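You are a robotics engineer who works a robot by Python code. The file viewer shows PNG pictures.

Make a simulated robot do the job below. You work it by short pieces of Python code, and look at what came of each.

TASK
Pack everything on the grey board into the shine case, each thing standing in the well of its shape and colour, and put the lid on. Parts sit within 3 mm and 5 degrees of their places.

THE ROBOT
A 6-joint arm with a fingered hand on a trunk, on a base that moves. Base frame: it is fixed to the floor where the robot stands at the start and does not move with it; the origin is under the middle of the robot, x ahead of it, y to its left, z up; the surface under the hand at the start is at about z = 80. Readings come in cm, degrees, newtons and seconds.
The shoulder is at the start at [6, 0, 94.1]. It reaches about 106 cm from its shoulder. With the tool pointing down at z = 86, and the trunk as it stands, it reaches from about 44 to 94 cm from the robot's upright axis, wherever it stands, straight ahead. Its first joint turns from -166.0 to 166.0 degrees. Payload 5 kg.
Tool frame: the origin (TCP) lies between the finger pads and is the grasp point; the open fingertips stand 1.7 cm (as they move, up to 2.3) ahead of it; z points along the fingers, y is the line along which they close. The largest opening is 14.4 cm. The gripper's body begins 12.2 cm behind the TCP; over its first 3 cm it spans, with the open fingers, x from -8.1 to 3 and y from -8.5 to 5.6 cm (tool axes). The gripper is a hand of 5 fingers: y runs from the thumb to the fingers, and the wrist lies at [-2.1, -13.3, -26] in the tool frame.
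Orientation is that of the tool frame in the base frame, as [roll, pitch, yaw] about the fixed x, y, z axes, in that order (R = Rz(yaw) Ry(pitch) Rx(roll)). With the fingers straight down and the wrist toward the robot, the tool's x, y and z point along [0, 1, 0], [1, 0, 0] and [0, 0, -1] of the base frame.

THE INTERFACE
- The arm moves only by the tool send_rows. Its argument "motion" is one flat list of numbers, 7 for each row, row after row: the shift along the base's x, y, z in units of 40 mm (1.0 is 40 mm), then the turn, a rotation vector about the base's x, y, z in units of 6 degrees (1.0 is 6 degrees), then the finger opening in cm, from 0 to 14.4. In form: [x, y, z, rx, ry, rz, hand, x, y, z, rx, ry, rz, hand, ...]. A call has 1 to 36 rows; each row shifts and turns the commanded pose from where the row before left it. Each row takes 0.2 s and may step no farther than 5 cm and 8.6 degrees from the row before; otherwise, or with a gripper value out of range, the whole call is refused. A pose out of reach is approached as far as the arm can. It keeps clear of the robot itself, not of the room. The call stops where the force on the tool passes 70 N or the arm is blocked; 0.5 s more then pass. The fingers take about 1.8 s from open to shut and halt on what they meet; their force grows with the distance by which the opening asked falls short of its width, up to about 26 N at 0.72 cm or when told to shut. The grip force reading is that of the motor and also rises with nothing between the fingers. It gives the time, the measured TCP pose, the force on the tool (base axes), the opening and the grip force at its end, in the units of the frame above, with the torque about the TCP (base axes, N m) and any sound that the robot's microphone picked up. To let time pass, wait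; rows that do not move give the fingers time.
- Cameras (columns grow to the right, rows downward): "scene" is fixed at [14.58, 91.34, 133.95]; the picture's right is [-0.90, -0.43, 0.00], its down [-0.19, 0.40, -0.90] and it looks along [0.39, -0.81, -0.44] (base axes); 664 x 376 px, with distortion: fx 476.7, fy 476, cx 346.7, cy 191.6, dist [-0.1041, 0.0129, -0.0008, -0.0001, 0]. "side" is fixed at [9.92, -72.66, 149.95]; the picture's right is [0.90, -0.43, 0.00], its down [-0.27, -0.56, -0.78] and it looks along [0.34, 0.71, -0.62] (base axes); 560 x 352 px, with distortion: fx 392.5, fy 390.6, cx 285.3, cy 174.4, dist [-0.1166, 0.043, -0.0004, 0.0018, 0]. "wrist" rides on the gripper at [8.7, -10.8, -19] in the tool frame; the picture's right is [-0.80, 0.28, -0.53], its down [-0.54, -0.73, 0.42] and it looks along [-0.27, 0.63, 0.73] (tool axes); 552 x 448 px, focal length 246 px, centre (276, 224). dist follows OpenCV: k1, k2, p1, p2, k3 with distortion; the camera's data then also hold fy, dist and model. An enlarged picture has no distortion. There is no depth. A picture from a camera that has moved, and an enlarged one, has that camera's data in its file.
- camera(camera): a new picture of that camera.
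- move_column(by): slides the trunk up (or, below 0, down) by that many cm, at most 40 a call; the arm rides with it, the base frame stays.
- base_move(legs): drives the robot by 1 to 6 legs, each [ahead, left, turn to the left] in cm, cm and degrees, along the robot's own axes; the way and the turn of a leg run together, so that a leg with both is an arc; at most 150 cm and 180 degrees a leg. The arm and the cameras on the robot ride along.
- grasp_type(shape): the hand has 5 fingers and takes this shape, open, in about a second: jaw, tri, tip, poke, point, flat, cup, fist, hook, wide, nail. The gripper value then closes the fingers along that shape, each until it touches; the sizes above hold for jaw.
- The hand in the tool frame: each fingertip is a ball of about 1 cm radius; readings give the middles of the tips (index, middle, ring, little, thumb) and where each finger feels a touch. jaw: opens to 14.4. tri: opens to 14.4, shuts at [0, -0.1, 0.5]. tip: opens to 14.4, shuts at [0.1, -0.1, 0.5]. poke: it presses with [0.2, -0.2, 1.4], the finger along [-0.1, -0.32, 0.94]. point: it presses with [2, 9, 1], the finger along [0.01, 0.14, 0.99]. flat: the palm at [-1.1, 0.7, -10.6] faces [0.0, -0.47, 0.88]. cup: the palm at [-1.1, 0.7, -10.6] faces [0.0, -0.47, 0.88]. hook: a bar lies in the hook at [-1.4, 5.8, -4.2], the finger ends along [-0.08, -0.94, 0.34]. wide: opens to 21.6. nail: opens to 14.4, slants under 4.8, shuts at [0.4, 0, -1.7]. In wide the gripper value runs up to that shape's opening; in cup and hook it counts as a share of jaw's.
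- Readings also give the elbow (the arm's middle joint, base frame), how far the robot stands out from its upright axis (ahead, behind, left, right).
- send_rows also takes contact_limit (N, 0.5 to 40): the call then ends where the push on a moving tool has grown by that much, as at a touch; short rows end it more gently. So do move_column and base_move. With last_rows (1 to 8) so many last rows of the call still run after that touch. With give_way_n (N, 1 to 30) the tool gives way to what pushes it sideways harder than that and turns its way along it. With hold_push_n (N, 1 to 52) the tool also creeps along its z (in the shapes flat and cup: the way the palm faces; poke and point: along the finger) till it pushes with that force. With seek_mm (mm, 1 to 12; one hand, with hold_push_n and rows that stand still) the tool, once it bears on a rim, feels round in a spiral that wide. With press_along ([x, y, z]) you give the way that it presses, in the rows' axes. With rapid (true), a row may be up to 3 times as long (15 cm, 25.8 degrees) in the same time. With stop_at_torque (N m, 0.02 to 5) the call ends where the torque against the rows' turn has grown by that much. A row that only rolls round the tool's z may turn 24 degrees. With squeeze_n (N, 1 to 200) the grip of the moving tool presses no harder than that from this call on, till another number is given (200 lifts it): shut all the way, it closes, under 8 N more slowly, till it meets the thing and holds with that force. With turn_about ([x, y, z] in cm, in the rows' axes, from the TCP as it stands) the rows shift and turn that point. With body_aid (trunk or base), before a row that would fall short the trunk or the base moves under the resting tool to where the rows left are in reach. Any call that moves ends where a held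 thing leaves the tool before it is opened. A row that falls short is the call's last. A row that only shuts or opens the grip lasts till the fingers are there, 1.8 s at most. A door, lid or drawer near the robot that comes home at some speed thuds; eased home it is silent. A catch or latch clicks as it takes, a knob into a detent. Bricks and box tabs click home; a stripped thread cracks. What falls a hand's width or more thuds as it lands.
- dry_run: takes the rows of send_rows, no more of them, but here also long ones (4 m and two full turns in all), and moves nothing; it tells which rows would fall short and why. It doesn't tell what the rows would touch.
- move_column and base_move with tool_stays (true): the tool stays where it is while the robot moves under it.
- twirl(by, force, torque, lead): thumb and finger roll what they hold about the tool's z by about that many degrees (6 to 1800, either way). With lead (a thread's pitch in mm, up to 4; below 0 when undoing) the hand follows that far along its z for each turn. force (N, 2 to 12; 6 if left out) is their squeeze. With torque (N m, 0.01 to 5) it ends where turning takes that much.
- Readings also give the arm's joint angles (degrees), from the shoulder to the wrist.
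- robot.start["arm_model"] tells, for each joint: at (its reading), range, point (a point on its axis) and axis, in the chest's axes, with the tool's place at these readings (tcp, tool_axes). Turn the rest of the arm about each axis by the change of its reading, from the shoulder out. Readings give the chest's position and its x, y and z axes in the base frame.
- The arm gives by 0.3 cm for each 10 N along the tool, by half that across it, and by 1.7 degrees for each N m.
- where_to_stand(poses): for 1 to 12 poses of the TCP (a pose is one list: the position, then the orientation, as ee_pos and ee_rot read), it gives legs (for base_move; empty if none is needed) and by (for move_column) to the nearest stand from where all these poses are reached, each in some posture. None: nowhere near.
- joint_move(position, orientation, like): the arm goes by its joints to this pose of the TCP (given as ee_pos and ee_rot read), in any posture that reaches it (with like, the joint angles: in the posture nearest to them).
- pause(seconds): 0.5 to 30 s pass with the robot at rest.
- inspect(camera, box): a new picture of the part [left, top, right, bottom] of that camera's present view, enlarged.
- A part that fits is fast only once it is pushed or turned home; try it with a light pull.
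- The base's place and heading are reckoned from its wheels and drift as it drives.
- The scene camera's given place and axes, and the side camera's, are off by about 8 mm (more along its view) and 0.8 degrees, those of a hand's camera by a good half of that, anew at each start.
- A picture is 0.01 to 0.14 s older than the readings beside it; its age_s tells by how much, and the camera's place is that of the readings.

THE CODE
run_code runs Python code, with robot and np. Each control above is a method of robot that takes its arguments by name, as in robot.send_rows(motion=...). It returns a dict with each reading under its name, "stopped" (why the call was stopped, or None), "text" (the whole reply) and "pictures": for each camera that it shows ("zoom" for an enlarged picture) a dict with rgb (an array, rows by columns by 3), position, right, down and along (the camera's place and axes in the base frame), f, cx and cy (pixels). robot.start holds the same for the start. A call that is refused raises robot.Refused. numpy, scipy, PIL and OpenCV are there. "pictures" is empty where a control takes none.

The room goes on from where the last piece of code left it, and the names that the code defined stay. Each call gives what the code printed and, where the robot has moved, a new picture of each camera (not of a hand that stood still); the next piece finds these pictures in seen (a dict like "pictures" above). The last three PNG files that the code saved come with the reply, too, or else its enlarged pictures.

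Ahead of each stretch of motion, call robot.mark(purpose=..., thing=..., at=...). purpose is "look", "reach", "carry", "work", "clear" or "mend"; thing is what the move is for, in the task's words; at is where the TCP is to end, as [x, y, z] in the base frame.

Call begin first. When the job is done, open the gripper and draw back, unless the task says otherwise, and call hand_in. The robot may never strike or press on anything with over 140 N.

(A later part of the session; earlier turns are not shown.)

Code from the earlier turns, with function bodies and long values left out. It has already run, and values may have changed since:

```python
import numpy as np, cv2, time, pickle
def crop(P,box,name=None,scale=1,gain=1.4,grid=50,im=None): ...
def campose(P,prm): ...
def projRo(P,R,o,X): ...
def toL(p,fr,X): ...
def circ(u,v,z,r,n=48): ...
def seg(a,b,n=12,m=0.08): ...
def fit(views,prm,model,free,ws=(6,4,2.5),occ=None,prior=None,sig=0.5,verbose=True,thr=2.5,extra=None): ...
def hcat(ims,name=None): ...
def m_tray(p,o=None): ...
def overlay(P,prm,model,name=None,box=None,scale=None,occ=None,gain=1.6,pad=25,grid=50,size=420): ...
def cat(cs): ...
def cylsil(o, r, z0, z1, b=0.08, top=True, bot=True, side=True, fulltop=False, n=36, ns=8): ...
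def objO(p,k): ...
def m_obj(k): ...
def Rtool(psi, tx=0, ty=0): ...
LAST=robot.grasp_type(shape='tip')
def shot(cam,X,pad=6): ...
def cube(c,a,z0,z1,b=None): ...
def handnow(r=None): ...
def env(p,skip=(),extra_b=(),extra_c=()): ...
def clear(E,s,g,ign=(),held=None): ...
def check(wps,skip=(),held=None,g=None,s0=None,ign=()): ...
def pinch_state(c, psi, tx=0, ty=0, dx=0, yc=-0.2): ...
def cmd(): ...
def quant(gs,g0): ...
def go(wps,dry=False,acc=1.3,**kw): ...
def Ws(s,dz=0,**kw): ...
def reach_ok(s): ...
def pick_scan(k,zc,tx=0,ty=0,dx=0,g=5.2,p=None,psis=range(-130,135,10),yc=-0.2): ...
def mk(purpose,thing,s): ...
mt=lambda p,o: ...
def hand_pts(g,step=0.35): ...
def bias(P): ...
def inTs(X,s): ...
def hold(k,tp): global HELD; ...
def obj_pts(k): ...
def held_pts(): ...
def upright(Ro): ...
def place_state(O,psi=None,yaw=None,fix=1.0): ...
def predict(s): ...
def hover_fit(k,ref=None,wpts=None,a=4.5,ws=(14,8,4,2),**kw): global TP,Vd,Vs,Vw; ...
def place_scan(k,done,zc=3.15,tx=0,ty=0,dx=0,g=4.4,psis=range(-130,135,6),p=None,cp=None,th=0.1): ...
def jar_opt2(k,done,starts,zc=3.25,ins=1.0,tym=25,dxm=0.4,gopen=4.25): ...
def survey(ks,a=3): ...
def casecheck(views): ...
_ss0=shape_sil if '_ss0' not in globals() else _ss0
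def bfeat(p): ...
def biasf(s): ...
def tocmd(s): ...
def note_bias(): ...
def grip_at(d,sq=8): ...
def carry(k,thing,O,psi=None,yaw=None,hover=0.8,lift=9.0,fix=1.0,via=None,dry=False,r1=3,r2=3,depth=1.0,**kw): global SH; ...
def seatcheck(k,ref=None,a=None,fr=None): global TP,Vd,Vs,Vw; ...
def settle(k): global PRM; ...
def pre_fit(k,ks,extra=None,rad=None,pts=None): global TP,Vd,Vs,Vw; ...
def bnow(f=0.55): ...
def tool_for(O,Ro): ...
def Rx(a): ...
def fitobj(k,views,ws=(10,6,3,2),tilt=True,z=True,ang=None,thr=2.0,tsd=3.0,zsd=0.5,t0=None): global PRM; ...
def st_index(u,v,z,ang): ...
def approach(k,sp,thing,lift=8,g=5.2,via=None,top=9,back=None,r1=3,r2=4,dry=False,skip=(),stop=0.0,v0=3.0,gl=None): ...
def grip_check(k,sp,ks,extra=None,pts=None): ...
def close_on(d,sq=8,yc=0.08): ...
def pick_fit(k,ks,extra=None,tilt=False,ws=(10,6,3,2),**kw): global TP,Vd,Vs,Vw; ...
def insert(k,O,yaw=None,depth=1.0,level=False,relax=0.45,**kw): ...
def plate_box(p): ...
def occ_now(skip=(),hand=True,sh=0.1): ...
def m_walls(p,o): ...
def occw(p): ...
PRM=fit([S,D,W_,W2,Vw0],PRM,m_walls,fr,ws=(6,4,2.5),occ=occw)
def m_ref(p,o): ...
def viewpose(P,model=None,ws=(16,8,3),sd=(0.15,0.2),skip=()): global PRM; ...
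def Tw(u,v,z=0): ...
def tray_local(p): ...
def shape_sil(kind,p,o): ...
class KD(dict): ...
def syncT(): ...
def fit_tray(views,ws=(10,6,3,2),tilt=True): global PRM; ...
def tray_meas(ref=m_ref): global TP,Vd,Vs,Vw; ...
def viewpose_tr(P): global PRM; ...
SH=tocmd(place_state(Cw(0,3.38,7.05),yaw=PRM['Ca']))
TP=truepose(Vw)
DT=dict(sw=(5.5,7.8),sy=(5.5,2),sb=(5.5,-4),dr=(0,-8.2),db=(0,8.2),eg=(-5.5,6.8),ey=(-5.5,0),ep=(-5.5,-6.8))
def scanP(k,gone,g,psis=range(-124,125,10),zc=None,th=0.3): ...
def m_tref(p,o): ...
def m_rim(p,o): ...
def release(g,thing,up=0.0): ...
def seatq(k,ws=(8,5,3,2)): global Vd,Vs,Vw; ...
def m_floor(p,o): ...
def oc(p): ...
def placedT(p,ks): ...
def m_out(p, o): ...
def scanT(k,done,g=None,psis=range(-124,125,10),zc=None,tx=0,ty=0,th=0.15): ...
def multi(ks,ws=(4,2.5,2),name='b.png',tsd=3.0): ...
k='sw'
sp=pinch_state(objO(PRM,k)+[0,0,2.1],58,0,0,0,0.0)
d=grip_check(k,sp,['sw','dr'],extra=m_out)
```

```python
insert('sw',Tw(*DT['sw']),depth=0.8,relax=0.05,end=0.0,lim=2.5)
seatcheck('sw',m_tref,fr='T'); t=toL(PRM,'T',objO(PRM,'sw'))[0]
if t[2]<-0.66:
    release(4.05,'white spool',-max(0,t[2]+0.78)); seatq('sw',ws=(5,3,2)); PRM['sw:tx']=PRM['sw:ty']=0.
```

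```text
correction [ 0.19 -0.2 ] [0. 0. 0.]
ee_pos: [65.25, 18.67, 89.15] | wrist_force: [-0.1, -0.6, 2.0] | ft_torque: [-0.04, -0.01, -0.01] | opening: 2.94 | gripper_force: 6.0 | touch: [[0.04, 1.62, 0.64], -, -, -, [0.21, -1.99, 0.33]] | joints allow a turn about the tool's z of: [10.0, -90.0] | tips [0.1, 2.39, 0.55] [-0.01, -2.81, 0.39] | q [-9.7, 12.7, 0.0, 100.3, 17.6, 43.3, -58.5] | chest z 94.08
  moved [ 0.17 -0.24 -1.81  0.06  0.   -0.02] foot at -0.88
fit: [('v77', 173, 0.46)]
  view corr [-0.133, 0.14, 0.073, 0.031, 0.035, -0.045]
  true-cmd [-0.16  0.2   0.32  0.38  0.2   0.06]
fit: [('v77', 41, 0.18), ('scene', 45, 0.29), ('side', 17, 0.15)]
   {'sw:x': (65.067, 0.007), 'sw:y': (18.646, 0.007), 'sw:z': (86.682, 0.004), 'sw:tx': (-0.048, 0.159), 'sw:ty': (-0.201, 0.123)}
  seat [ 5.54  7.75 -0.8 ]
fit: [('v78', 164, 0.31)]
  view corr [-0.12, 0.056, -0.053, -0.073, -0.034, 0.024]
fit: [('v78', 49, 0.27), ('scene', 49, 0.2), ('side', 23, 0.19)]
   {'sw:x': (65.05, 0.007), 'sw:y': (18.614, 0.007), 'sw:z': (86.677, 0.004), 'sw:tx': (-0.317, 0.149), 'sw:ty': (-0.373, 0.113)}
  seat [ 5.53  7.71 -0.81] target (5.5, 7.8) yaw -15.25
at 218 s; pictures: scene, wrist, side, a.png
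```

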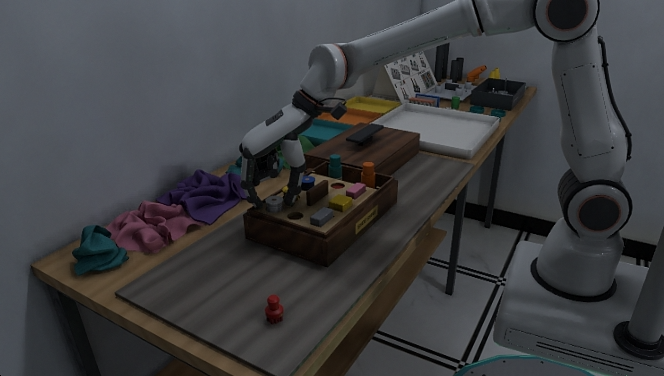

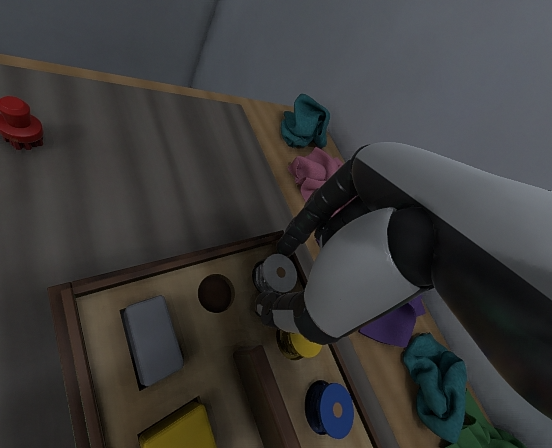

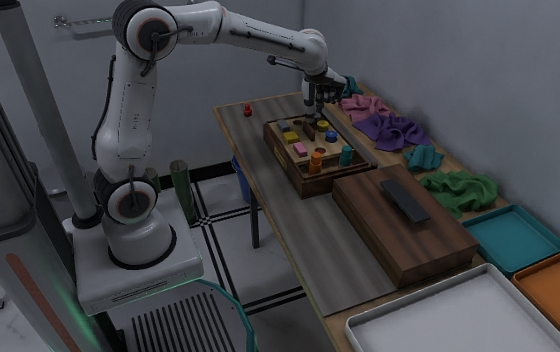

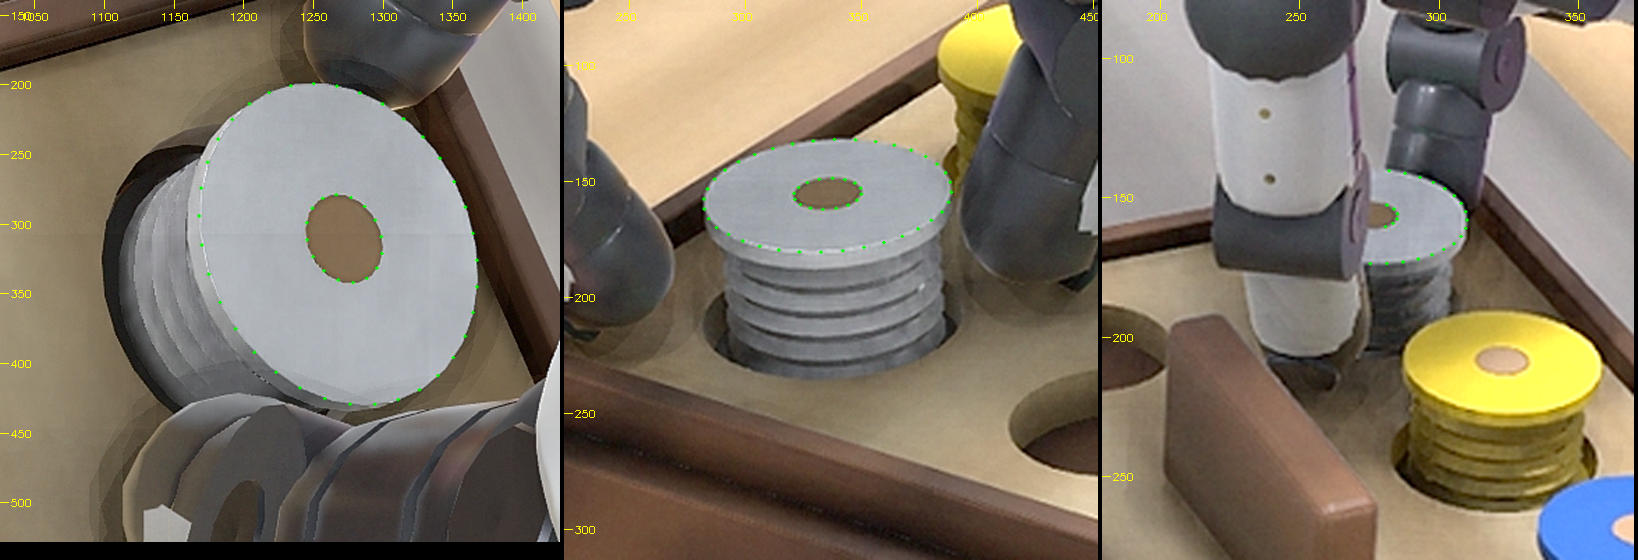

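```python
_ss0=shape_sil if '_ss0' not in globals() else _ss0
def shape_sil(kind,p,o):
    if kind!='dauber': return _ss0(kind,p,o)
    g=lambda s:p['dauber.'+s]; cs=[cylsil(o,g('r'),g('h0'),g('h1'),0.05,bot=False,top=False,ns=5),circ(0,0,g('h'),g('rt'),20)]
    a0=np.arctan2(o[1],o[0])
    X,T=circ(0,0,g('h0'),g('r'),36); an=np.arctan2(X[:,1],X[:,0])-a0; cs.append((X,T*(np.cos(an)>0.25)[:,None]))      # lower edge of the head
    X,T=circ(0,0,g('h1'),g('r1'),36); an=np.arctan2(X[:,1],X[:,0])-a0; cs.append((X,T*((np.cos(an)<-0.15)&(np.abs(np.sin(an))>0.72))[:,None]))   # far shoulder
    X,T=circ(0,0,g('hk'),g('rk'),28); cs.append((X,T*(np.cos(np.arctan2(X[:,1],X[:,0])-a0)>-0.35)[:,None]))
    el=np.arctan2(o[2]-3,np.hypot(o[0],o[1])); dl=np.arcsin(np.clip((g('rk')-g('rb'))/(g('hk')-2.3)*np.tan(el),-0.9,0.9))
    for s in(1,-1):
        e=np.array([np.cos(a0+s*(np.pi/2-dl)),np.sin(a0+s*(np.pi/2-dl))])
        cs.append(seg([*(e*g('rb')),2.3],[*(e*g('rk')),g('hk')],8,0.12))
    return cat(cs)
PRM.update({'dauber.r1':1.45,'dauber.rb':0.8})
k='dr'; c=objO(PRM,k); X=cube(c,3,c[2],c[2]+5); V1,V2=shot('scene',X),shot('side',X); V0=shot('wrist',np.vstack([m_tray(PRM)[0],X])); viewpose(V0,m_tref)
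fr=['dr:x','dr:y']+['dauber.'+s for s in('r','h0','h1','rk','hk','rt','h','rb')]
q=fit([V1,V2],PRM,m_obj('dr'),fr,ws=(4,2.5,2),prior={'dauber.h':(4.4,0.01),'dauber.r':(1.5,0.02)},thr=2.0); print({f:round(q[f],3) for f in fr})
hcat([overlay(P,q,m_obj('dr'),size=560,gain=2.3) for P in(V0,V1,V2)],'a.png')
scanT('dr',[],g=2.6,zc=3.5,psis=range(-64,50,10))
for psi in(-30,-15,0,15,30): print(psi,reach_ok(pinch_state(objO(PRM,'dr')+[0,0,3.5],psi,0,0,0,0.0)),reach_ok(pinch_state(Tw(*DT['dr'],2.7),psi,0,0,0,0.0)))
```

```text
fit: [('v79', 175, 0.34)]
  view corr [-0.12, 0.057, -0.053, -0.071, -0.011, 0.031]
fit: [('scene', 73, 0.27), ('side', 70, 0.3)]
{'dr:x': 50.838, 'dr:y': 40.96, 'dauber.r': 1.481, 'dauber.h0': 1.167, 'dauber.h1': 2.024, 'dauber.rk': 0.985, 'dauber.hk': 4.048, 'dauber.rt': 0.685, 'dauber.h': 4.401, 'dauber.rb': 0.781}
dr | [] 
    -64:1.20(fin/t_dist) -54:1.68(fin/t_dist) -44:1.65(ep/t_dist) -34:1.43(ep/t_dist) -24:1.27(ep/t_dist) -14:1.18(ep/t_dist) -4:1.15(ep/t_dist) 6:1.19(ep/t_dist) 16:1.30(ep/t_dist) 26:1.48(ep/t_dist) 36:1.63(bo/IP) 46:1.42(fin/DIP)
-30 (True, array([-55.,  23.,   0.,  93., -63.,  79.,  80.]), 0.35) (True, array([-11.,  -4.,   0., 118., -49.,  50.,  50.]), 0.31)
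-15 (True, array([-53.,  18.,   0., 100., -60.,  65.,  74.]), 0.36) (True, array([ -7.,  -6.,   0., 120., -34.,  39.,  28.]), 0.24)
0 (True, array([-51.,  14.,   0., 105., -56.,  51.,  64.]), 0.32) (True, array([ -2.,  -7.,   0., 120., -11.,  34.,  -6.]), 0.21)
15 (True, array([-47.,  11.,   0., 109., -46.,  38.,  49.]), 0.25) (True, array([  3.,  -5.,   0., 119.,  11.,  37., -42.]), 0.23)
30 (True, array([-43.,  10.,   0., 111., -27.,  29.,  21.]), 0.2) (True, array([  7.,  -1.,   0., 115.,  22.,  47., -71.]), 0.3)
at 218 s; pictures: a.png
```

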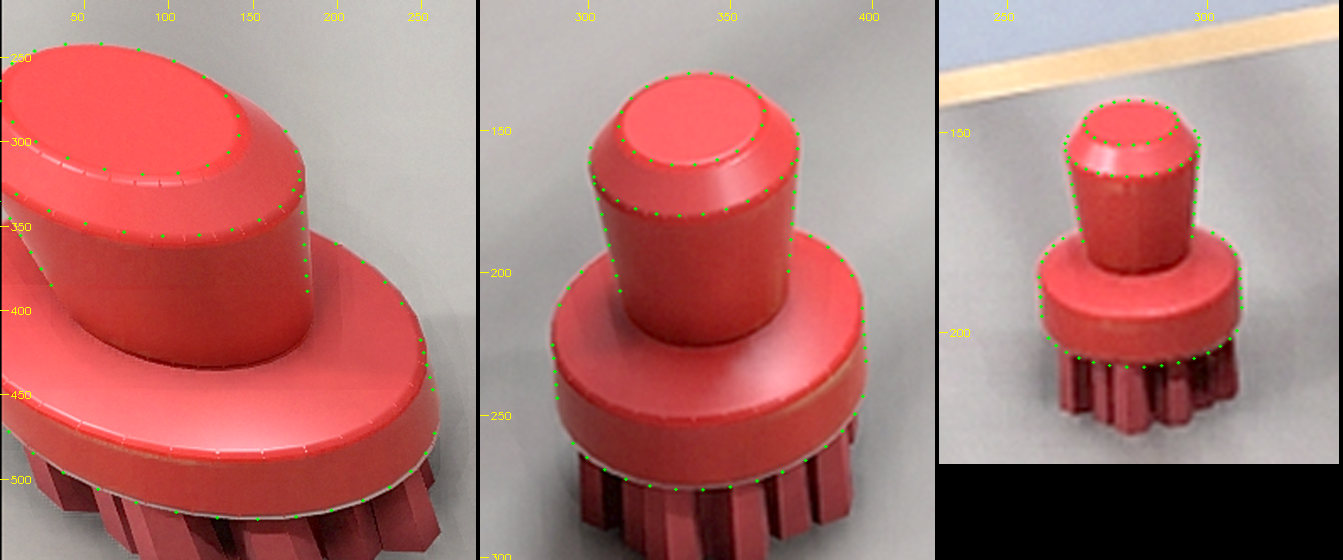

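```python
PRM.update({f:q[f] for f in fr})
k='dr'; sp=pinch_state(objO(PRM,k)+[0,0,3.4],2,0,0,0,0.0); print(sp,reach_ok(sp))
approach(k,sp,'red dauber',lift=5,g=3.4,top=8,r1=2.5,r2=4)
d=grip_check(k,sp,['dr'],extra=m_out)
```

```text
[50.84 40.96 84.94  2.    0.    0.  ] (True, array([-51.,  13.,   0., 106., -55.,  49.,  63.]), 0.31)
  clear: {'tray': (0.28, 'i_dist', [65.2, 18.6, 89.2, 38.3]), 'sw': (0.31, 'i_dist', [65.2, 18.6, 89.6, 38.3]), 'board': (2.35, 'i_dist', [51.1, 40.9, 84.9, 2.0])} | ik err 0.0000 end q [-50.  13.   0. 106. -55.  49.  63.] min |j6| 40
ee_pos: [51.03, 41.03, 85.19] | wrist_force: [0.5, 0.2, 0.6] | ft_torque: [0.0, 0.02, -0.01] | opening: 3.3 | gripper_force: 0.0 | joints allow a turn about the tool's z of: [110.0, -30.0] | tips [-0.03, 2.73, 0.59] [0.02, -2.91, 0.43] | q [-50.3, 13.3, 0.0, 105.6, -54.4, 49.5, 61.6] | chest z 94.11
  rows 13 cmd [51.05 40.92 84.86  2.    0.    0.  ] read-cmd [-0.02  0.11  0.33  0.14  0.24 -0.19]
fit: [('v80', 91, 0.57)]
  view corr [-0.148, 0.107, -0.182, -0.022, 0.362, 0.027]
  true-cmd [-0.19  0.09  0.16  0.16  0.6  -0.19] model [-0.21  0.04  0.08]
  needed shift [-0.03 -0.05 -0.08] in tool [-0.05 -0.03  0.08]
at 221 s; pictures: scene, wrist, side, a.png
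```

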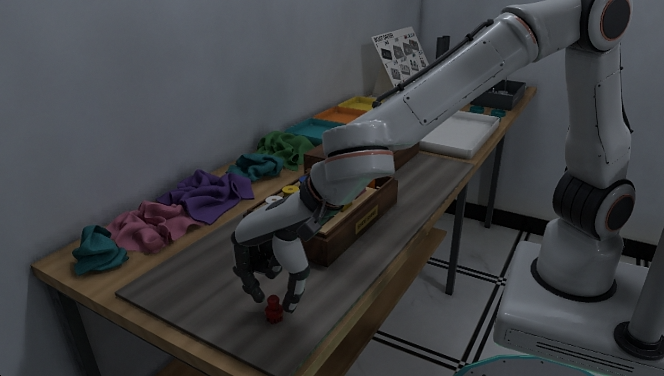

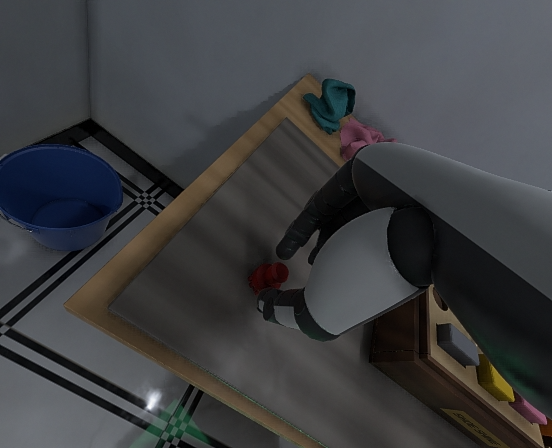

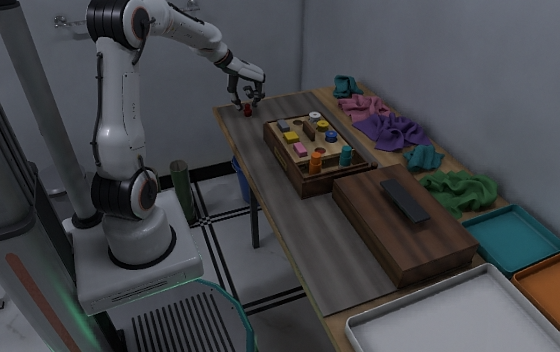

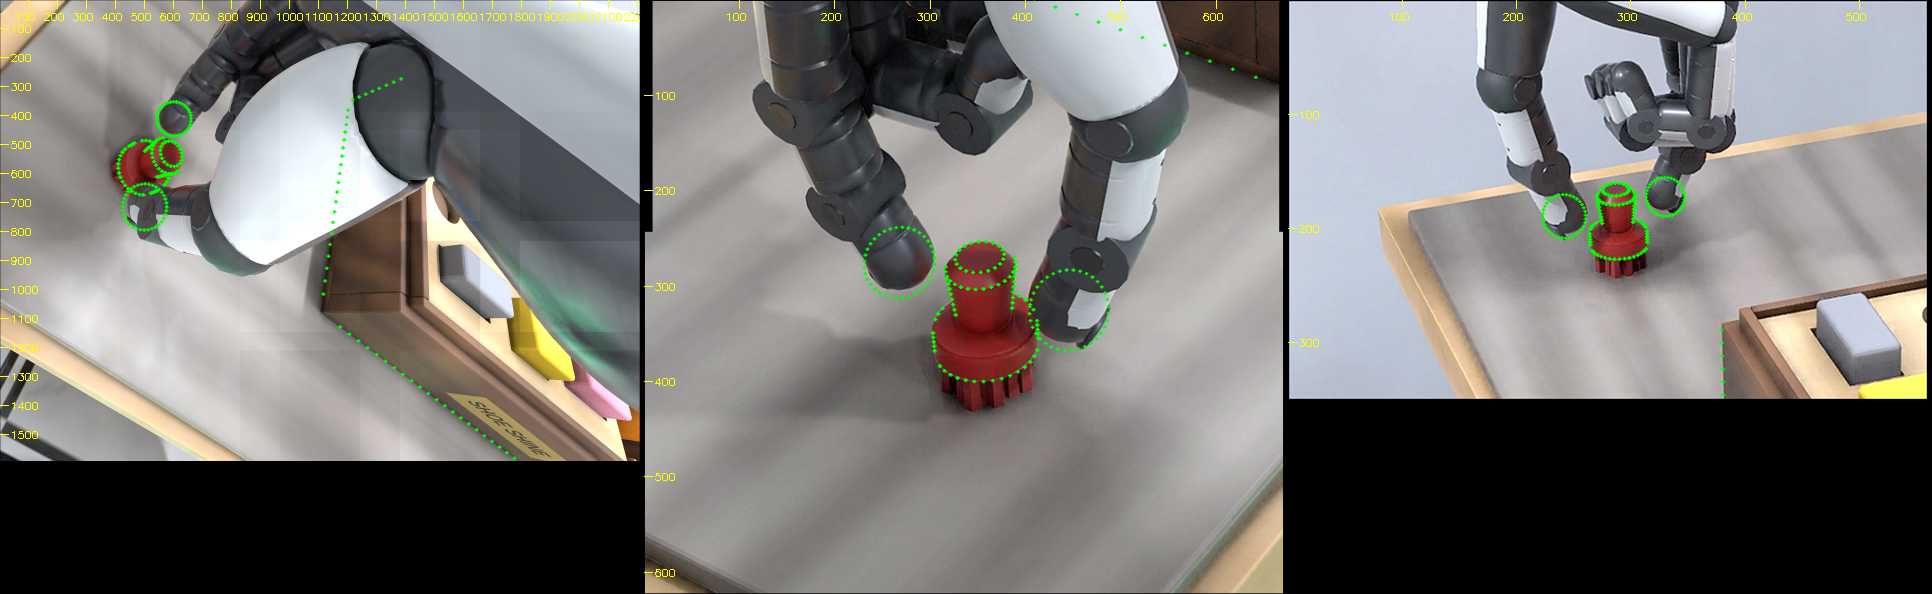

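```python
close_on(d,sq=5,yc=0.0)
pick_fit('dr',['eg','ey'],extra=m_out,tilt=True,tsd=3.0)
carry('dr','red dauber',Tw(*DT['dr']),psi=-25,hover=0.55,lift=12,fix=0,r1=4,r2=3,depth=0.8,dry=True); print(SH)
```

```text
ee_pos: [51.03, 41.05, 85.19] | wrist_force: [0.2, -0.8, 0.0] | mean force: [0.17, 0.04, 0.07] | ft_torque: [0.0, 0.01, 0.01] | opening: 1.48 | gripper_force: 5.2 | touch: [[0.11, 0.81, 0.54], -, -, -, [0.02, -1.14, 0.28]] | joints allow a turn about the tool's z of: [110.0, -30.0] | tips [0.12, 1.6, 0.63] [-0.02, -1.99, 0.4] | q [-50.3, 13.3, 0.0, 105.6, -54.4, 49.4, 61.7] | chest z 94.1
fit: [('v81', 53, 0.08)]
  view corr [-0.221, 0.227, -0.063, 0.006, 0.08, 0.049]
  true-cmd [-0.27  0.24  0.28  0.22  0.29 -0.19] model [-0.21  0.05  0.09]
fit: [('scene', 60, 0.74), ('side', 68, 1.63)]
   {'dr:x': (50.768, 0.003), 'dr:y': (40.916, 0.004)}
fit: [('v81', 47, 0.5), ('scene', 33, 1.86), ('side', 60, 0.75)]
   {'dr:x': (50.78, 0.006), 'dr:y': (41.02, 0.006), 'dr:tx': (0.255, 0.095), 'dr:ty': (-0.304, 0.107)}
  moved [-0.06  0.06  0.  ] yaw 0
  foot in tool [-0.12  0.01  4.04]
  clear: {'fin': (1.89, 'held', [57.7, 6.5, 96.9, -22.7])} | ik err 0.0000 end q [-10.  -5.   0. 117. -44.  48.  41.] min |j6| 48
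16 rows; every row is in reach
[ 58.32   3.3   92.06 -25.     0.29  -0.19]
at 222 s; pictures: scene, wrist, side, b.png
```

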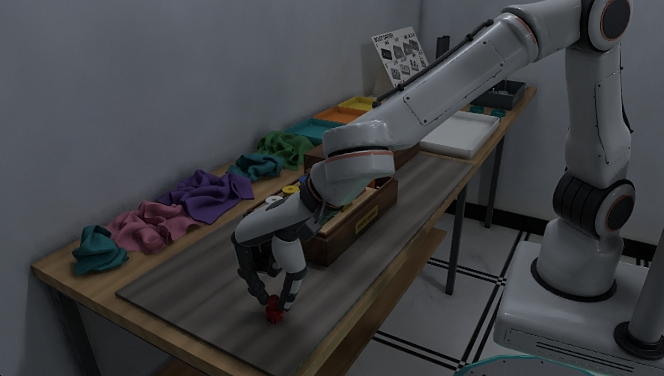

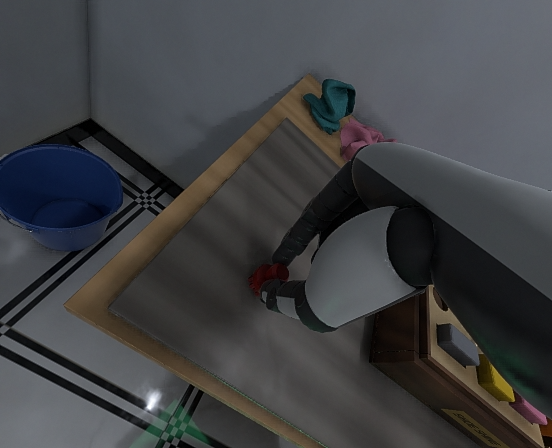

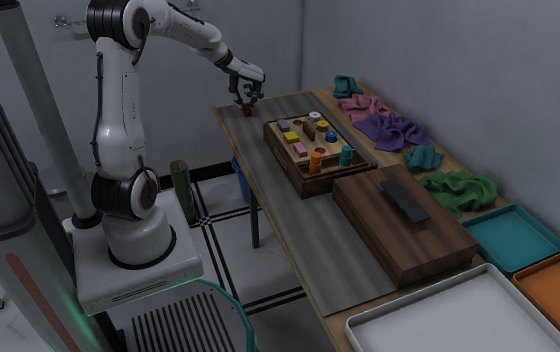

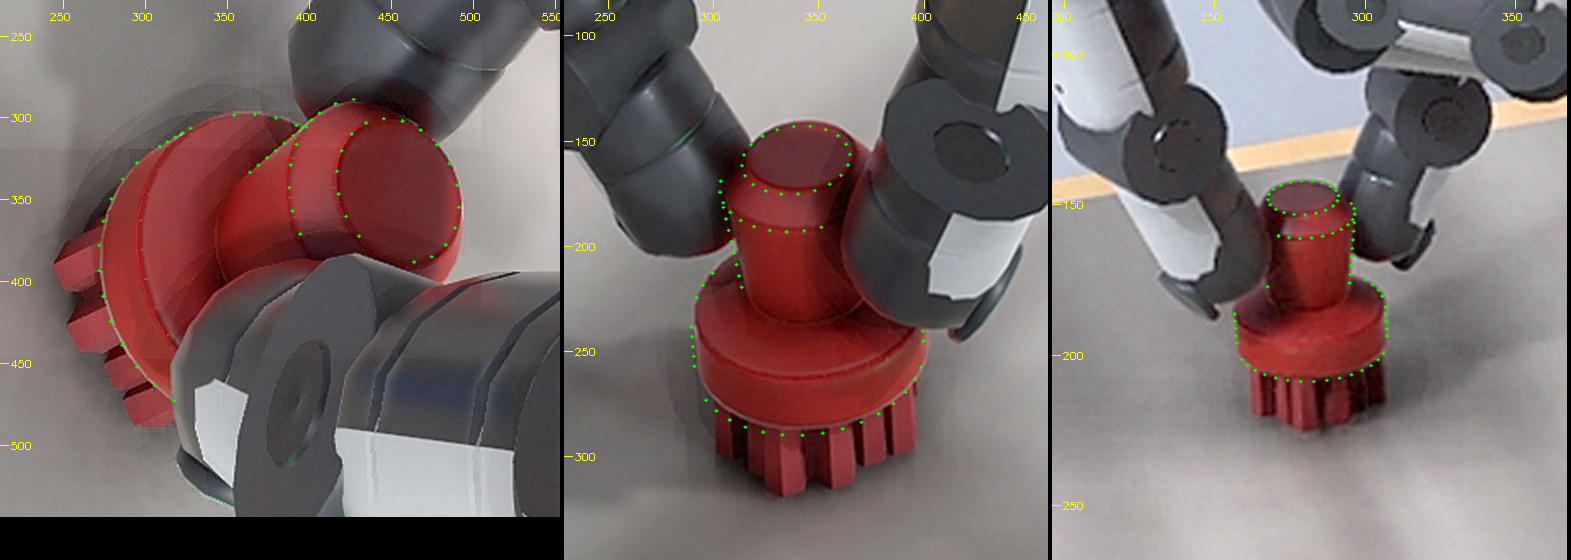

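```python
carry('dr','red dauber',Tw(*DT['dr']),psi=-25,hover=0.5,lift=12.3,fix=0,r1=4,r2=3,depth=0.8)
hover_fit('dr',m_tref); print('tray frame',toL(PRM,'T',objO(PRM,'dr'))[0],DT['dr'])
```

```text
clear: {'fin': (2.19, 'held', [57.6, 6.8, 97.2, -22.5]), 'jg': (2.49, 'held', [58.3, 3.3, 92.0, -25.0])} | ik err 0.0000 end q [-10.  -5.   0. 117. -44.  48.  41.] min |j6| 48
ee_pos: [58.28, 3.48, 92.38] | wrist_force: [-0.1, -0.8, -0.8] | ft_torque: [0.0, -0.02, 0.0] | opening: 1.49 | gripper_force: 4.7 | touch: [[0.1, 0.86, 0.51], -, -, -, [0.03, -1.04, 0.28]] | joints allow a turn about the tool's z of: [140.0, -20.0] | tips [0.12, 1.6, 0.63] [-0.02, -1.99, 0.4] | q [-10.1, -5.9, 0.0, 117.2, -44.0, 48.2, 40.7] | chest z 94.06
  rows 16 cmd [ 58.32   3.3   92.01 -25.     0.29  -0.19] read-cmd [-0.04  0.18  0.37  0.33 -0.11 -0.17]
fit: [('v82', 240, 0.31)]
  view corr [0.109, 0.043, -0.079, 0.035, 0.031, 0.03]
  true [ 58.33   3.43  92.3  -24.64   0.22  -0.34] true-cmd [ 0.01  0.13  0.3   0.36 -0.07 -0.15]
fit: [('v82', 45, 0.6), ('scene', 51, 0.72), ('side', 60, 0.64)]
   {'dr:x': (58.217, 0.007), 'dr:y': (3.357, 0.007), 'dr:z': (88.363, 0.004), 'dr:tx': (-0.091, 0.106), 'dr:ty': (0.229, 0.118)}
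  vs predicted [-0.04  0.06  0.1 ] case frame [-0.17 -4.69  5.67]
tray frame [-0.11 -8.03  0.88] (0, -8.2)
at 226 s; pictures: scene, wrist, side, a.png
```

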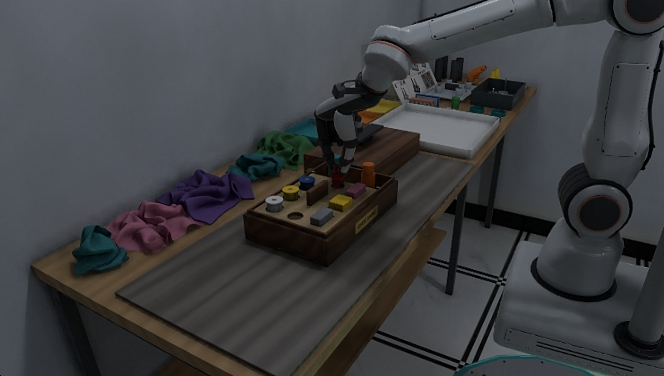

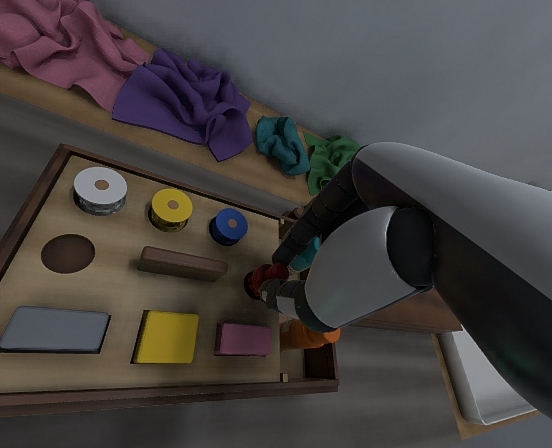

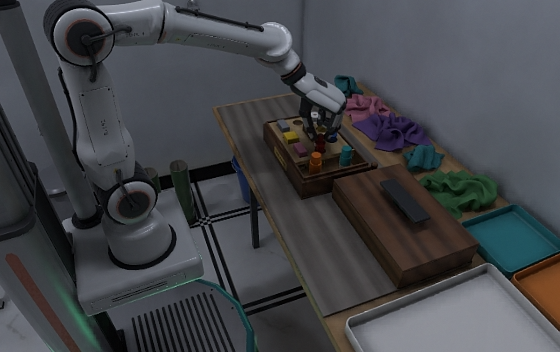

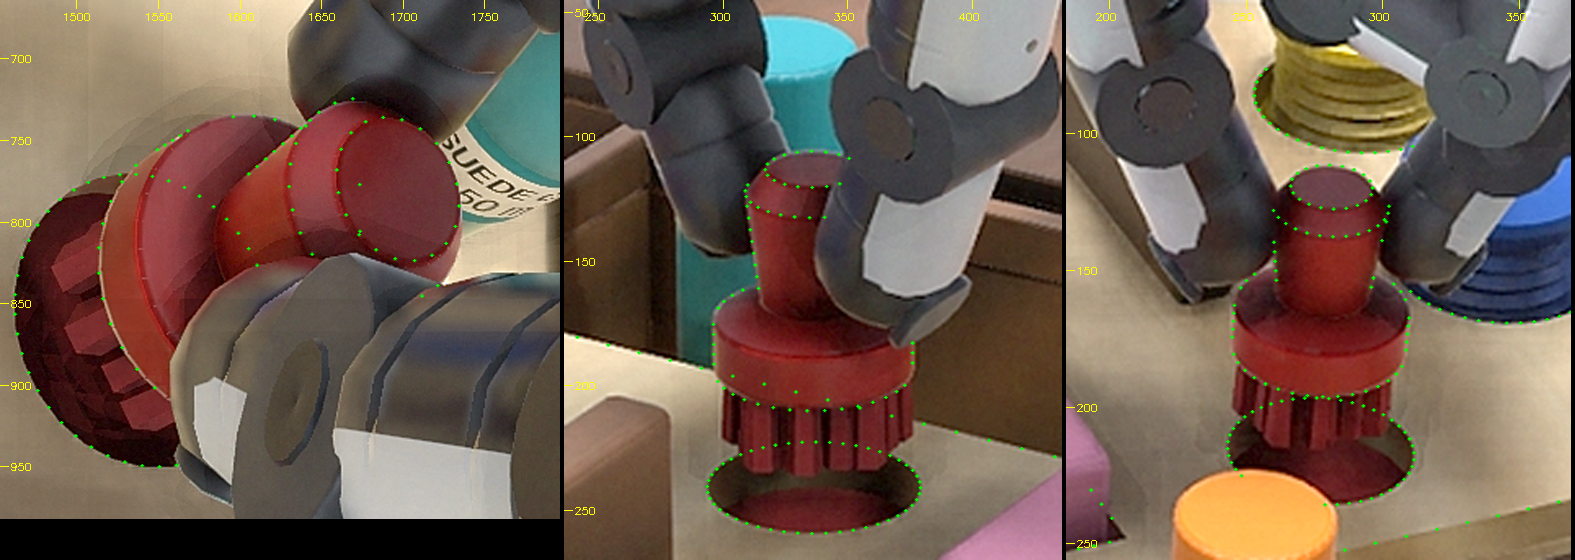

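```python
insert('dr',Tw(*DT['dr']),depth=0.8,relax=0.05,end=0.02,lim=2.5)
seatcheck('dr',m_tref,fr='T'); t=toL(PRM,'T',objO(PRM,'dr'))[0]
if t[2]<-0.66 and abs(PRM['dr:tx'])<2.5 and abs(PRM['dr:ty'])<2.5:
    release(2.8,'red dauber',-max(0,t[2]+0.78)); seatq('dr',ws=(5,3,2)); PRM['dr:tx']=PRM['dr:ty']=0.
```

```text
correction [ 0.09 -0.17] [0. 0. 0.]
ee_pos: [58.42, 3.28, 90.54] | wrist_force: [-0.3, 0.5, -0.4] | ft_torque: [-0.02, -0.03, 0.01] | opening: 1.49 | gripper_force: 4.2 | touch: [[0.07, 0.84, 0.46], -, -, -, [0.11, -0.98, 0.31]] | joints allow a turn about the tool's z of: [200.0, -20.0] | tips [0.12, 1.6, 0.63] [-0.02, -1.99, 0.4] | q [-9.9, -5.0, 0.0, 118.8, -44.8, 45.7, 43.3] | chest z 94.06
  moved [ 0.14 -0.2  -1.84 -0.08 -0.05  0.03] foot at -0.96
fit: [('v83', 244, 0.4)]
  view corr [0.05, 0.012, -0.017, -0.023, -0.0, 0.065]
  true-cmd [-0.01  0.17  0.27  0.31 -0.17 -0.16]
fit: [('v83', 42, 0.46), ('scene', 52, 0.67), ('side', 57, 0.54)]
   {'dr:x': (58.298, 0.006), 'dr:y': (3.216, 0.006), 'dr:z': (86.685, 0.004), 'dr:tx': (-0.116, 0.109), 'dr:ty': (0.102, 0.103)}
  seat [-0.01 -8.16 -0.8 ]
fit: [('v84', 218, 0.39)]
  view corr [0.052, 0.012, -0.004, -0.029, -0.01, 0.075]
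fit: [('v84', 51, 0.6), ('scene', 51, 0.74), ('side', 70, 0.5)]
   {'dr:x': (58.254, 0.006), 'dr:y': (3.223, 0.006), 'dr:z': (86.69, 0.004), 'dr:tx': (-0.032, 0.102), 'dr:ty': (0.259, 0.107)}
  seat [-0.06 -8.16 -0.8 ] target (0, -8.2) yaw -22.43
at 230 s; pictures: scene, wrist, side, a.png
```

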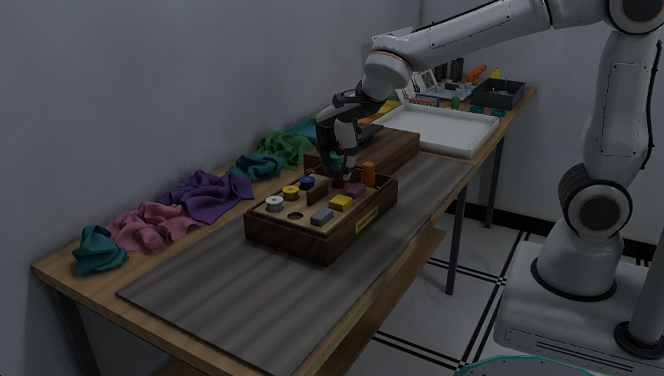

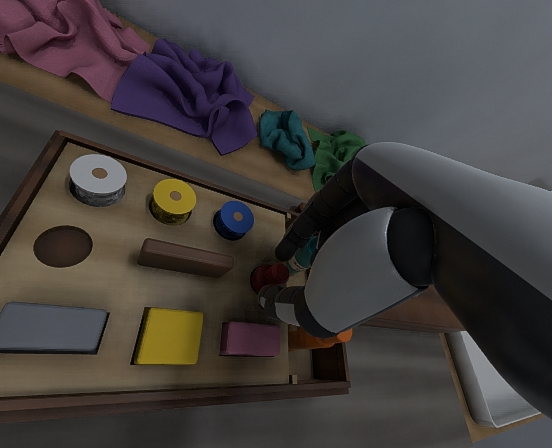

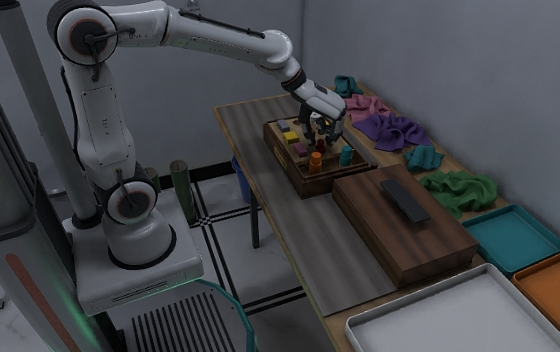

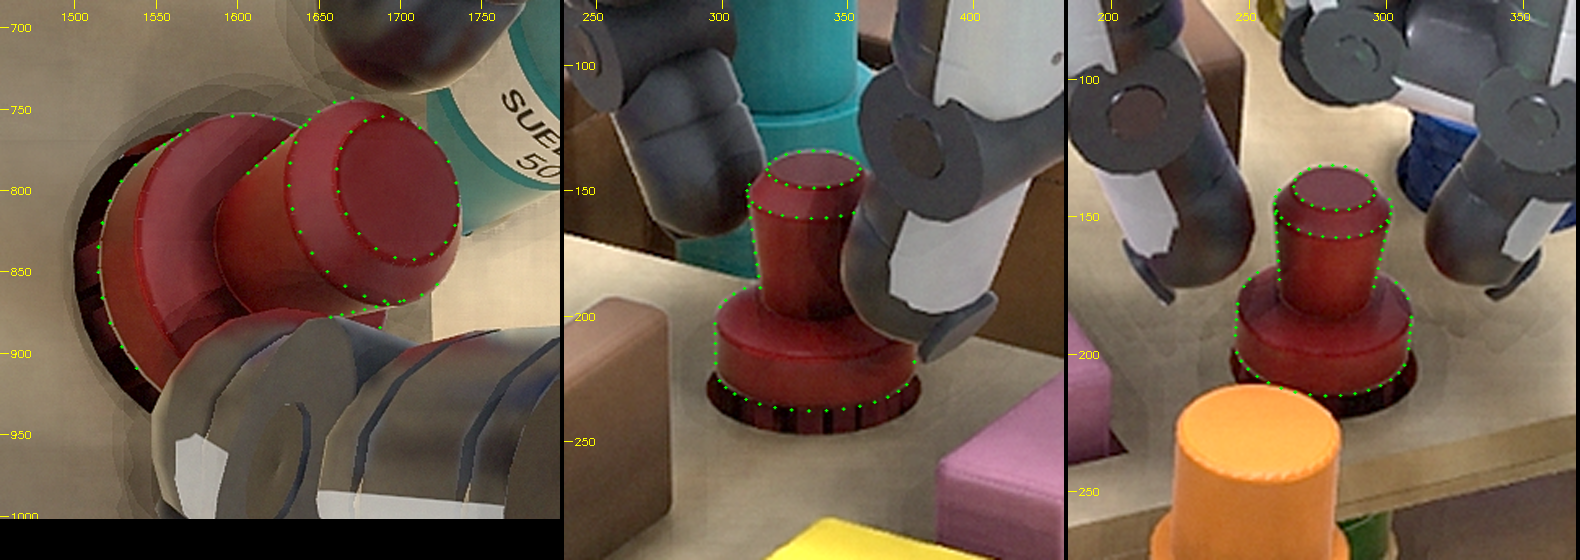

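```python
c=TP[:3]; X=cube(c,7,c[2]-2,c[2]+10); V1,V2=shot('scene',X),shot('side',X)
def draw_hand2(P,scale=1.2):
    p,R=TP[:3],Rtool(*TP[3:6]); g=handnow()[2]; HP,HR,HN=hand_pts(g,0.3); X=HP@R.T+p; Rc,o=campose(P,PRM); uv=projRo(P,Rc,o,X); d=(X-o)@Rc[:,2]
    c=crop(P,[0,0,P['rgb'].shape[1],P['rgb'].shape[0]],None,scale,2.3,0); m=np.zeros(c.shape[:2],np.uint8)
    for u,r,dd in zip(uv,HR,d):
        if dd>3: cv2.circle(m,(int(u[0]*scale),int(u[1]*scale)),int(r*P['f']/dd*scale),1,-1)
    cs,_=cv2.findContours(m,cv2.RETR_LIST,cv2.CHAIN_APPROX_NONE); cv2.drawContours(c,cs,-1,(255,60,0),1)
    return c
hcat([draw_hand2(V1),draw_hand2(V2,1.6)],'a.png'); print(handnow()[2],LAST['fingertips'])
E=env(PRM,skip=['db']); cp=objO(PRM,'db')+[0,0,3.5]; res=[]
for psi in range(-84,-40,3):
    for tx in(-6,-3,0):
        for ty in(-15,-20,-25,-30,-35):
            s=pinch_state(cp,psi,tx,ty,0,-0.05); c=clear(E,s,2.8,ign=('board',))
            res.append((round(c[0],2),psi,tx,ty,c[1],c[2]))
res.sort(reverse=True)
for ty in(-15,-20,-25,-30,-35):
    for tx in (-6,-3,0):
        r=[r for r in res if r[3]==ty and r[2]==tx][0]; print('  ',r,reach_ok(pinch_state(cp,r[1],r[2],r[3],0,0.)))
```

```text
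2.7600000000000007 [[-0.08, 2.44, 0.56], [-1.25, -0.64, -7.23], [-3.5, -1.09, -8.09], [-5.16, -1.13, -8.87], [-0.03, -2.45, 0.4]]
   (0.16, -72, -6, -15, 'Ld', 'DIP') (True, array([ -9.,  39.,   0.,  71., -75.,  98.,  58.]), 0.28)
   (0.12, -69, -3, -15, 'Ld', 'DIP') (True, array([ -8.,  37.,   0.,  72., -72.,  95.,  56.]), 0.29)
   (0.1, -66, 0, -15, 'Ld', 'DIP') (True, array([ -7.,  37.,   0.,  72., -68.,  92.,  52.]), 0.29)
   (0.31, -69, -6, -20, 'Ld', 'DIP') (True, array([-10.,  41.,   0.,  67., -78., 102.,  51.]), 0.27)
   (0.2, -69, -3, -20, 'Ld', 'DIP') (True, array([ -9.,  42.,   0.,  66., -75., 102.,  48.]), 0.26)
   (0.18, -66, 0, -20, 'Ld', 'DIP') (True, array([ -8.,  41.,   0.,  66., -72.,  99.,  46.]), 0.26)
   (0.38, -69, -6, -25, 'Ld', 'DIP') (True, array([-10.,  46.,   0.,  61., -82., 109.,  43.]), 0.24)
   (0.36, -66, -3, -25, 'Ld', 'DIP') (True, array([ -9.,  45.,   0.,  62., -78., 106.,  41.]), 0.24)
   (0.28, -63, 0, -25, 'wall', 'IP') (True, array([ -9.,  44.,   0.,  62., -75., 104.,  39.]), 0.25)
   (0.46, -66, -6, -30, 'wall', 'IP') (True, array([-11.,  49.,   0.,  57., -85., 112.,  36.]), 0.22)
   (0.44, -66, -3, -30, 'Ld', 'DIP') (True, array([-10.,  49.,   0.,  55., -83., 114.,  33.]), 0.21)
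   (0.45, -63, 0, -30, 'Ld', 'DIP') (True, array([ -9.,  48.,   0.,  56., -80., 111.,  31.]), 0.22)
   (0.62, -66, -6, -35, 'wall', 'IP') (True, array([-11.,  54.,   0.,  50., -91., 120.,  27.]), 0.19)
   (0.51, -63, -3, -35, 'wall', 'IP') (True, array([-11.,  52.,   0.,  51., -88., 117.,  26.]), 0.2)
   (0.52, -63, 0, -35, 'Ld', 'DIP') (True, array([-10.,  54.,   0.,  48., -86., 119.,  22.]), 0.18)
at 230 s; pictures: a.png
```

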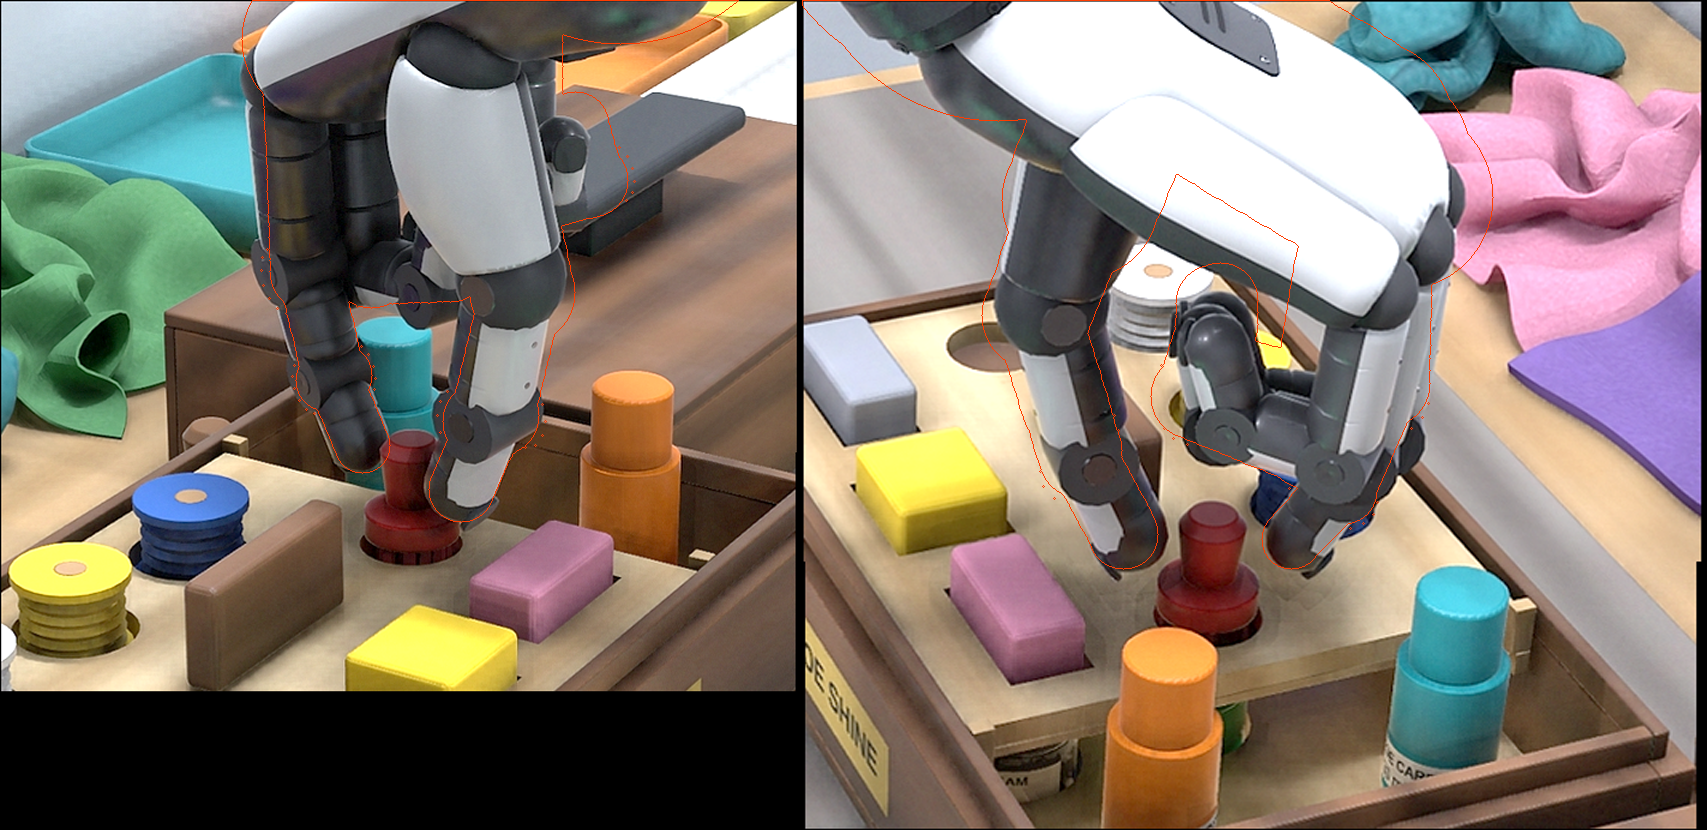

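```python
def clr2(E,s,g,dy=0.17,ign=('board',),held=None):
    s=np.array(s,float); s[:3]+=dy*Rtool(*s[3:6])[:,1]; return clear(E,s,g,ign,held)
E=env(PRM,skip=['db']); E2=env(PRM); res=[]
for psi in range(-72,-44,2):
    for tx in(-4,-2,0):
        for ty in(-25,-30,-33):
            s=pinch_state(cp,psi,tx,ty,0,0.0); R=Rtool(psi,tx,ty)
            c0=clr2(E,s,2.8)
            best=max((min(clr2(E,s+np.r_[h*(-f*R[:,2]+(1-f)*np.array([0,0,1.])),0,0,0],2.8)[0] for h in(0,0.5,1,2,3,4.5,6)),f) for f in(0,0.5,1))
            res.append((round(best[0],2),psi,tx,ty,best[1],round(c0[0],2),c0[1],c0[2]))
res.sort(reverse=True)
for ty in(-25,-30,-33):
    for tx in (-4,-2,0):
        r=[r for r in res if r[3]==ty and r[2]==tx][0]; print('  ',r,reach_ok(pinch_state(cp,r[1],r[2],r[3],0,0.)))
for psi in(-64,-54,-44,-34): print(psi,reach_ok(pinch_state(Tw(*DT['db'],2.7),psi,-2,-30,0,0.0)))
scanT('db',[],g=2.8,zc=3.5,tx=-2,ty=-30,psis=range(-74,-10,5))
```

```text
(0.3, -66, -4, -25, 1, 0.3, 'Ld', 'DIP') (True, array([-10.,  44.,   0.,  63., -79., 106.,  42.]), 0.25)
   (0.3, -64, -2, -25, 1, 0.3, 'Ld', 'DIP') (True, array([ -9.,  44.,   0.,  63., -77., 104.,  40.]), 0.25)
   (0.28, -62, 0, -25, 1, 0.28, 'wall', 'IP') (True, array([ -9.,  43.,   0.,  63., -75., 102.,  39.]), 0.25)
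   (0.44, -64, -4, -30, 1, 0.44, 'wall', 'IP') (True, array([-10.,  48.,   0.,  58., -83., 111.,  35.]), 0.23)
   (0.37, -62, -2, -30, 1, 0.37, 'wall', 'IP') (True, array([-10.,  47.,   0.,  59., -81., 109.,  33.]), 0.23)
   (0.38, -62, 0, -30, 1, 0.38, 'Ld', 'DIP') (True, array([ -9.,  48.,   0.,  57., -80., 110.,  31.]), 0.22)
   (0.5, -64, -4, -33, 1, 0.5, 'Ld', 'DIP') (True, array([-11.,  51.,   0.,  54., -86., 115.,  30.]), 0.21)
   (0.47, -62, -2, -33, 1, 0.47, 'wall', 'IP') (True, array([-10.,  50.,   0.,  55., -84., 113.,  29.]), 0.21)
   (0.43, -62, 0, -33, 1, 0.43, 'Ld', 'DIP') (True, array([ -9.,  51.,   0.,  52., -83., 115.,  26.]), 0.2)
-64 (True, array([-33.,  44.,   0.,  56., -94., 143.,  27.]), 0.17)
-54 (True, array([-35.,  39.,   0.,  64., -87., 129.,  33.]), 0.23)
-44 (True, array([-36.,  34.,   0.,  72., -82., 117.,  36.]), 0.28)
-34 (True, array([-37.,  29.,   0.,  80., -79., 105.,  37.]), 0.32)
db | [] 
    -74:1.18(fin/DIP) -69:1.36(wall/t_dist) -64:1.39(wall/t_dist) -59:1.43(wall/t_dist) -54:1.30(sw/DIP) -49:1.16(sw/DIP) -44:1.09(sw/DIP) -39:1.01(sw/i_dist) -34:0.91(sw/i_dist) -29:0.84(sw/i_dist) -24:0.77(sw/i_dist) -19:0.73(sw/i_dist) -14:0.71(sw/i_dist)
at 230 s; pictures: none, as the robot has not moved
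```

```python
k='db'; sp=pinch_state(cp,-63,-3,-30,0,0.0); zt=Rtool(*sp[3:6])[:,2]; print(sp,zt)
def along(s,h): return np.array(s)-np.r_[h*zt,0,0,0]
t=tocmd(sp); s=cmd(); wps=[Ws(s,6,r=3,v=3),Ws(along(t,12),r=4),Ws(along(t,4),v=2.5)]
check(wps,skip=[]); go(wps,dry=True);
```

```text
[ 71.04  -5.91  84.98 -63.    -3.   -30.  ] [-0.42 -0.27 -0.86]
  clear: {'dr': (0.48, 'i_dist', [58.4, 3.3, 90.5, -24.7]), 'wall': (2.18, 't_dist', [72.6, -4.8, 88.5, -63.0])} | ik err 0.0000 end q [-11.  51.   0.  48. -86. 118.  25.] min |j6| 46
13 rows; every row is in reach
at 230 s; pictures: scene, wrist, side
```

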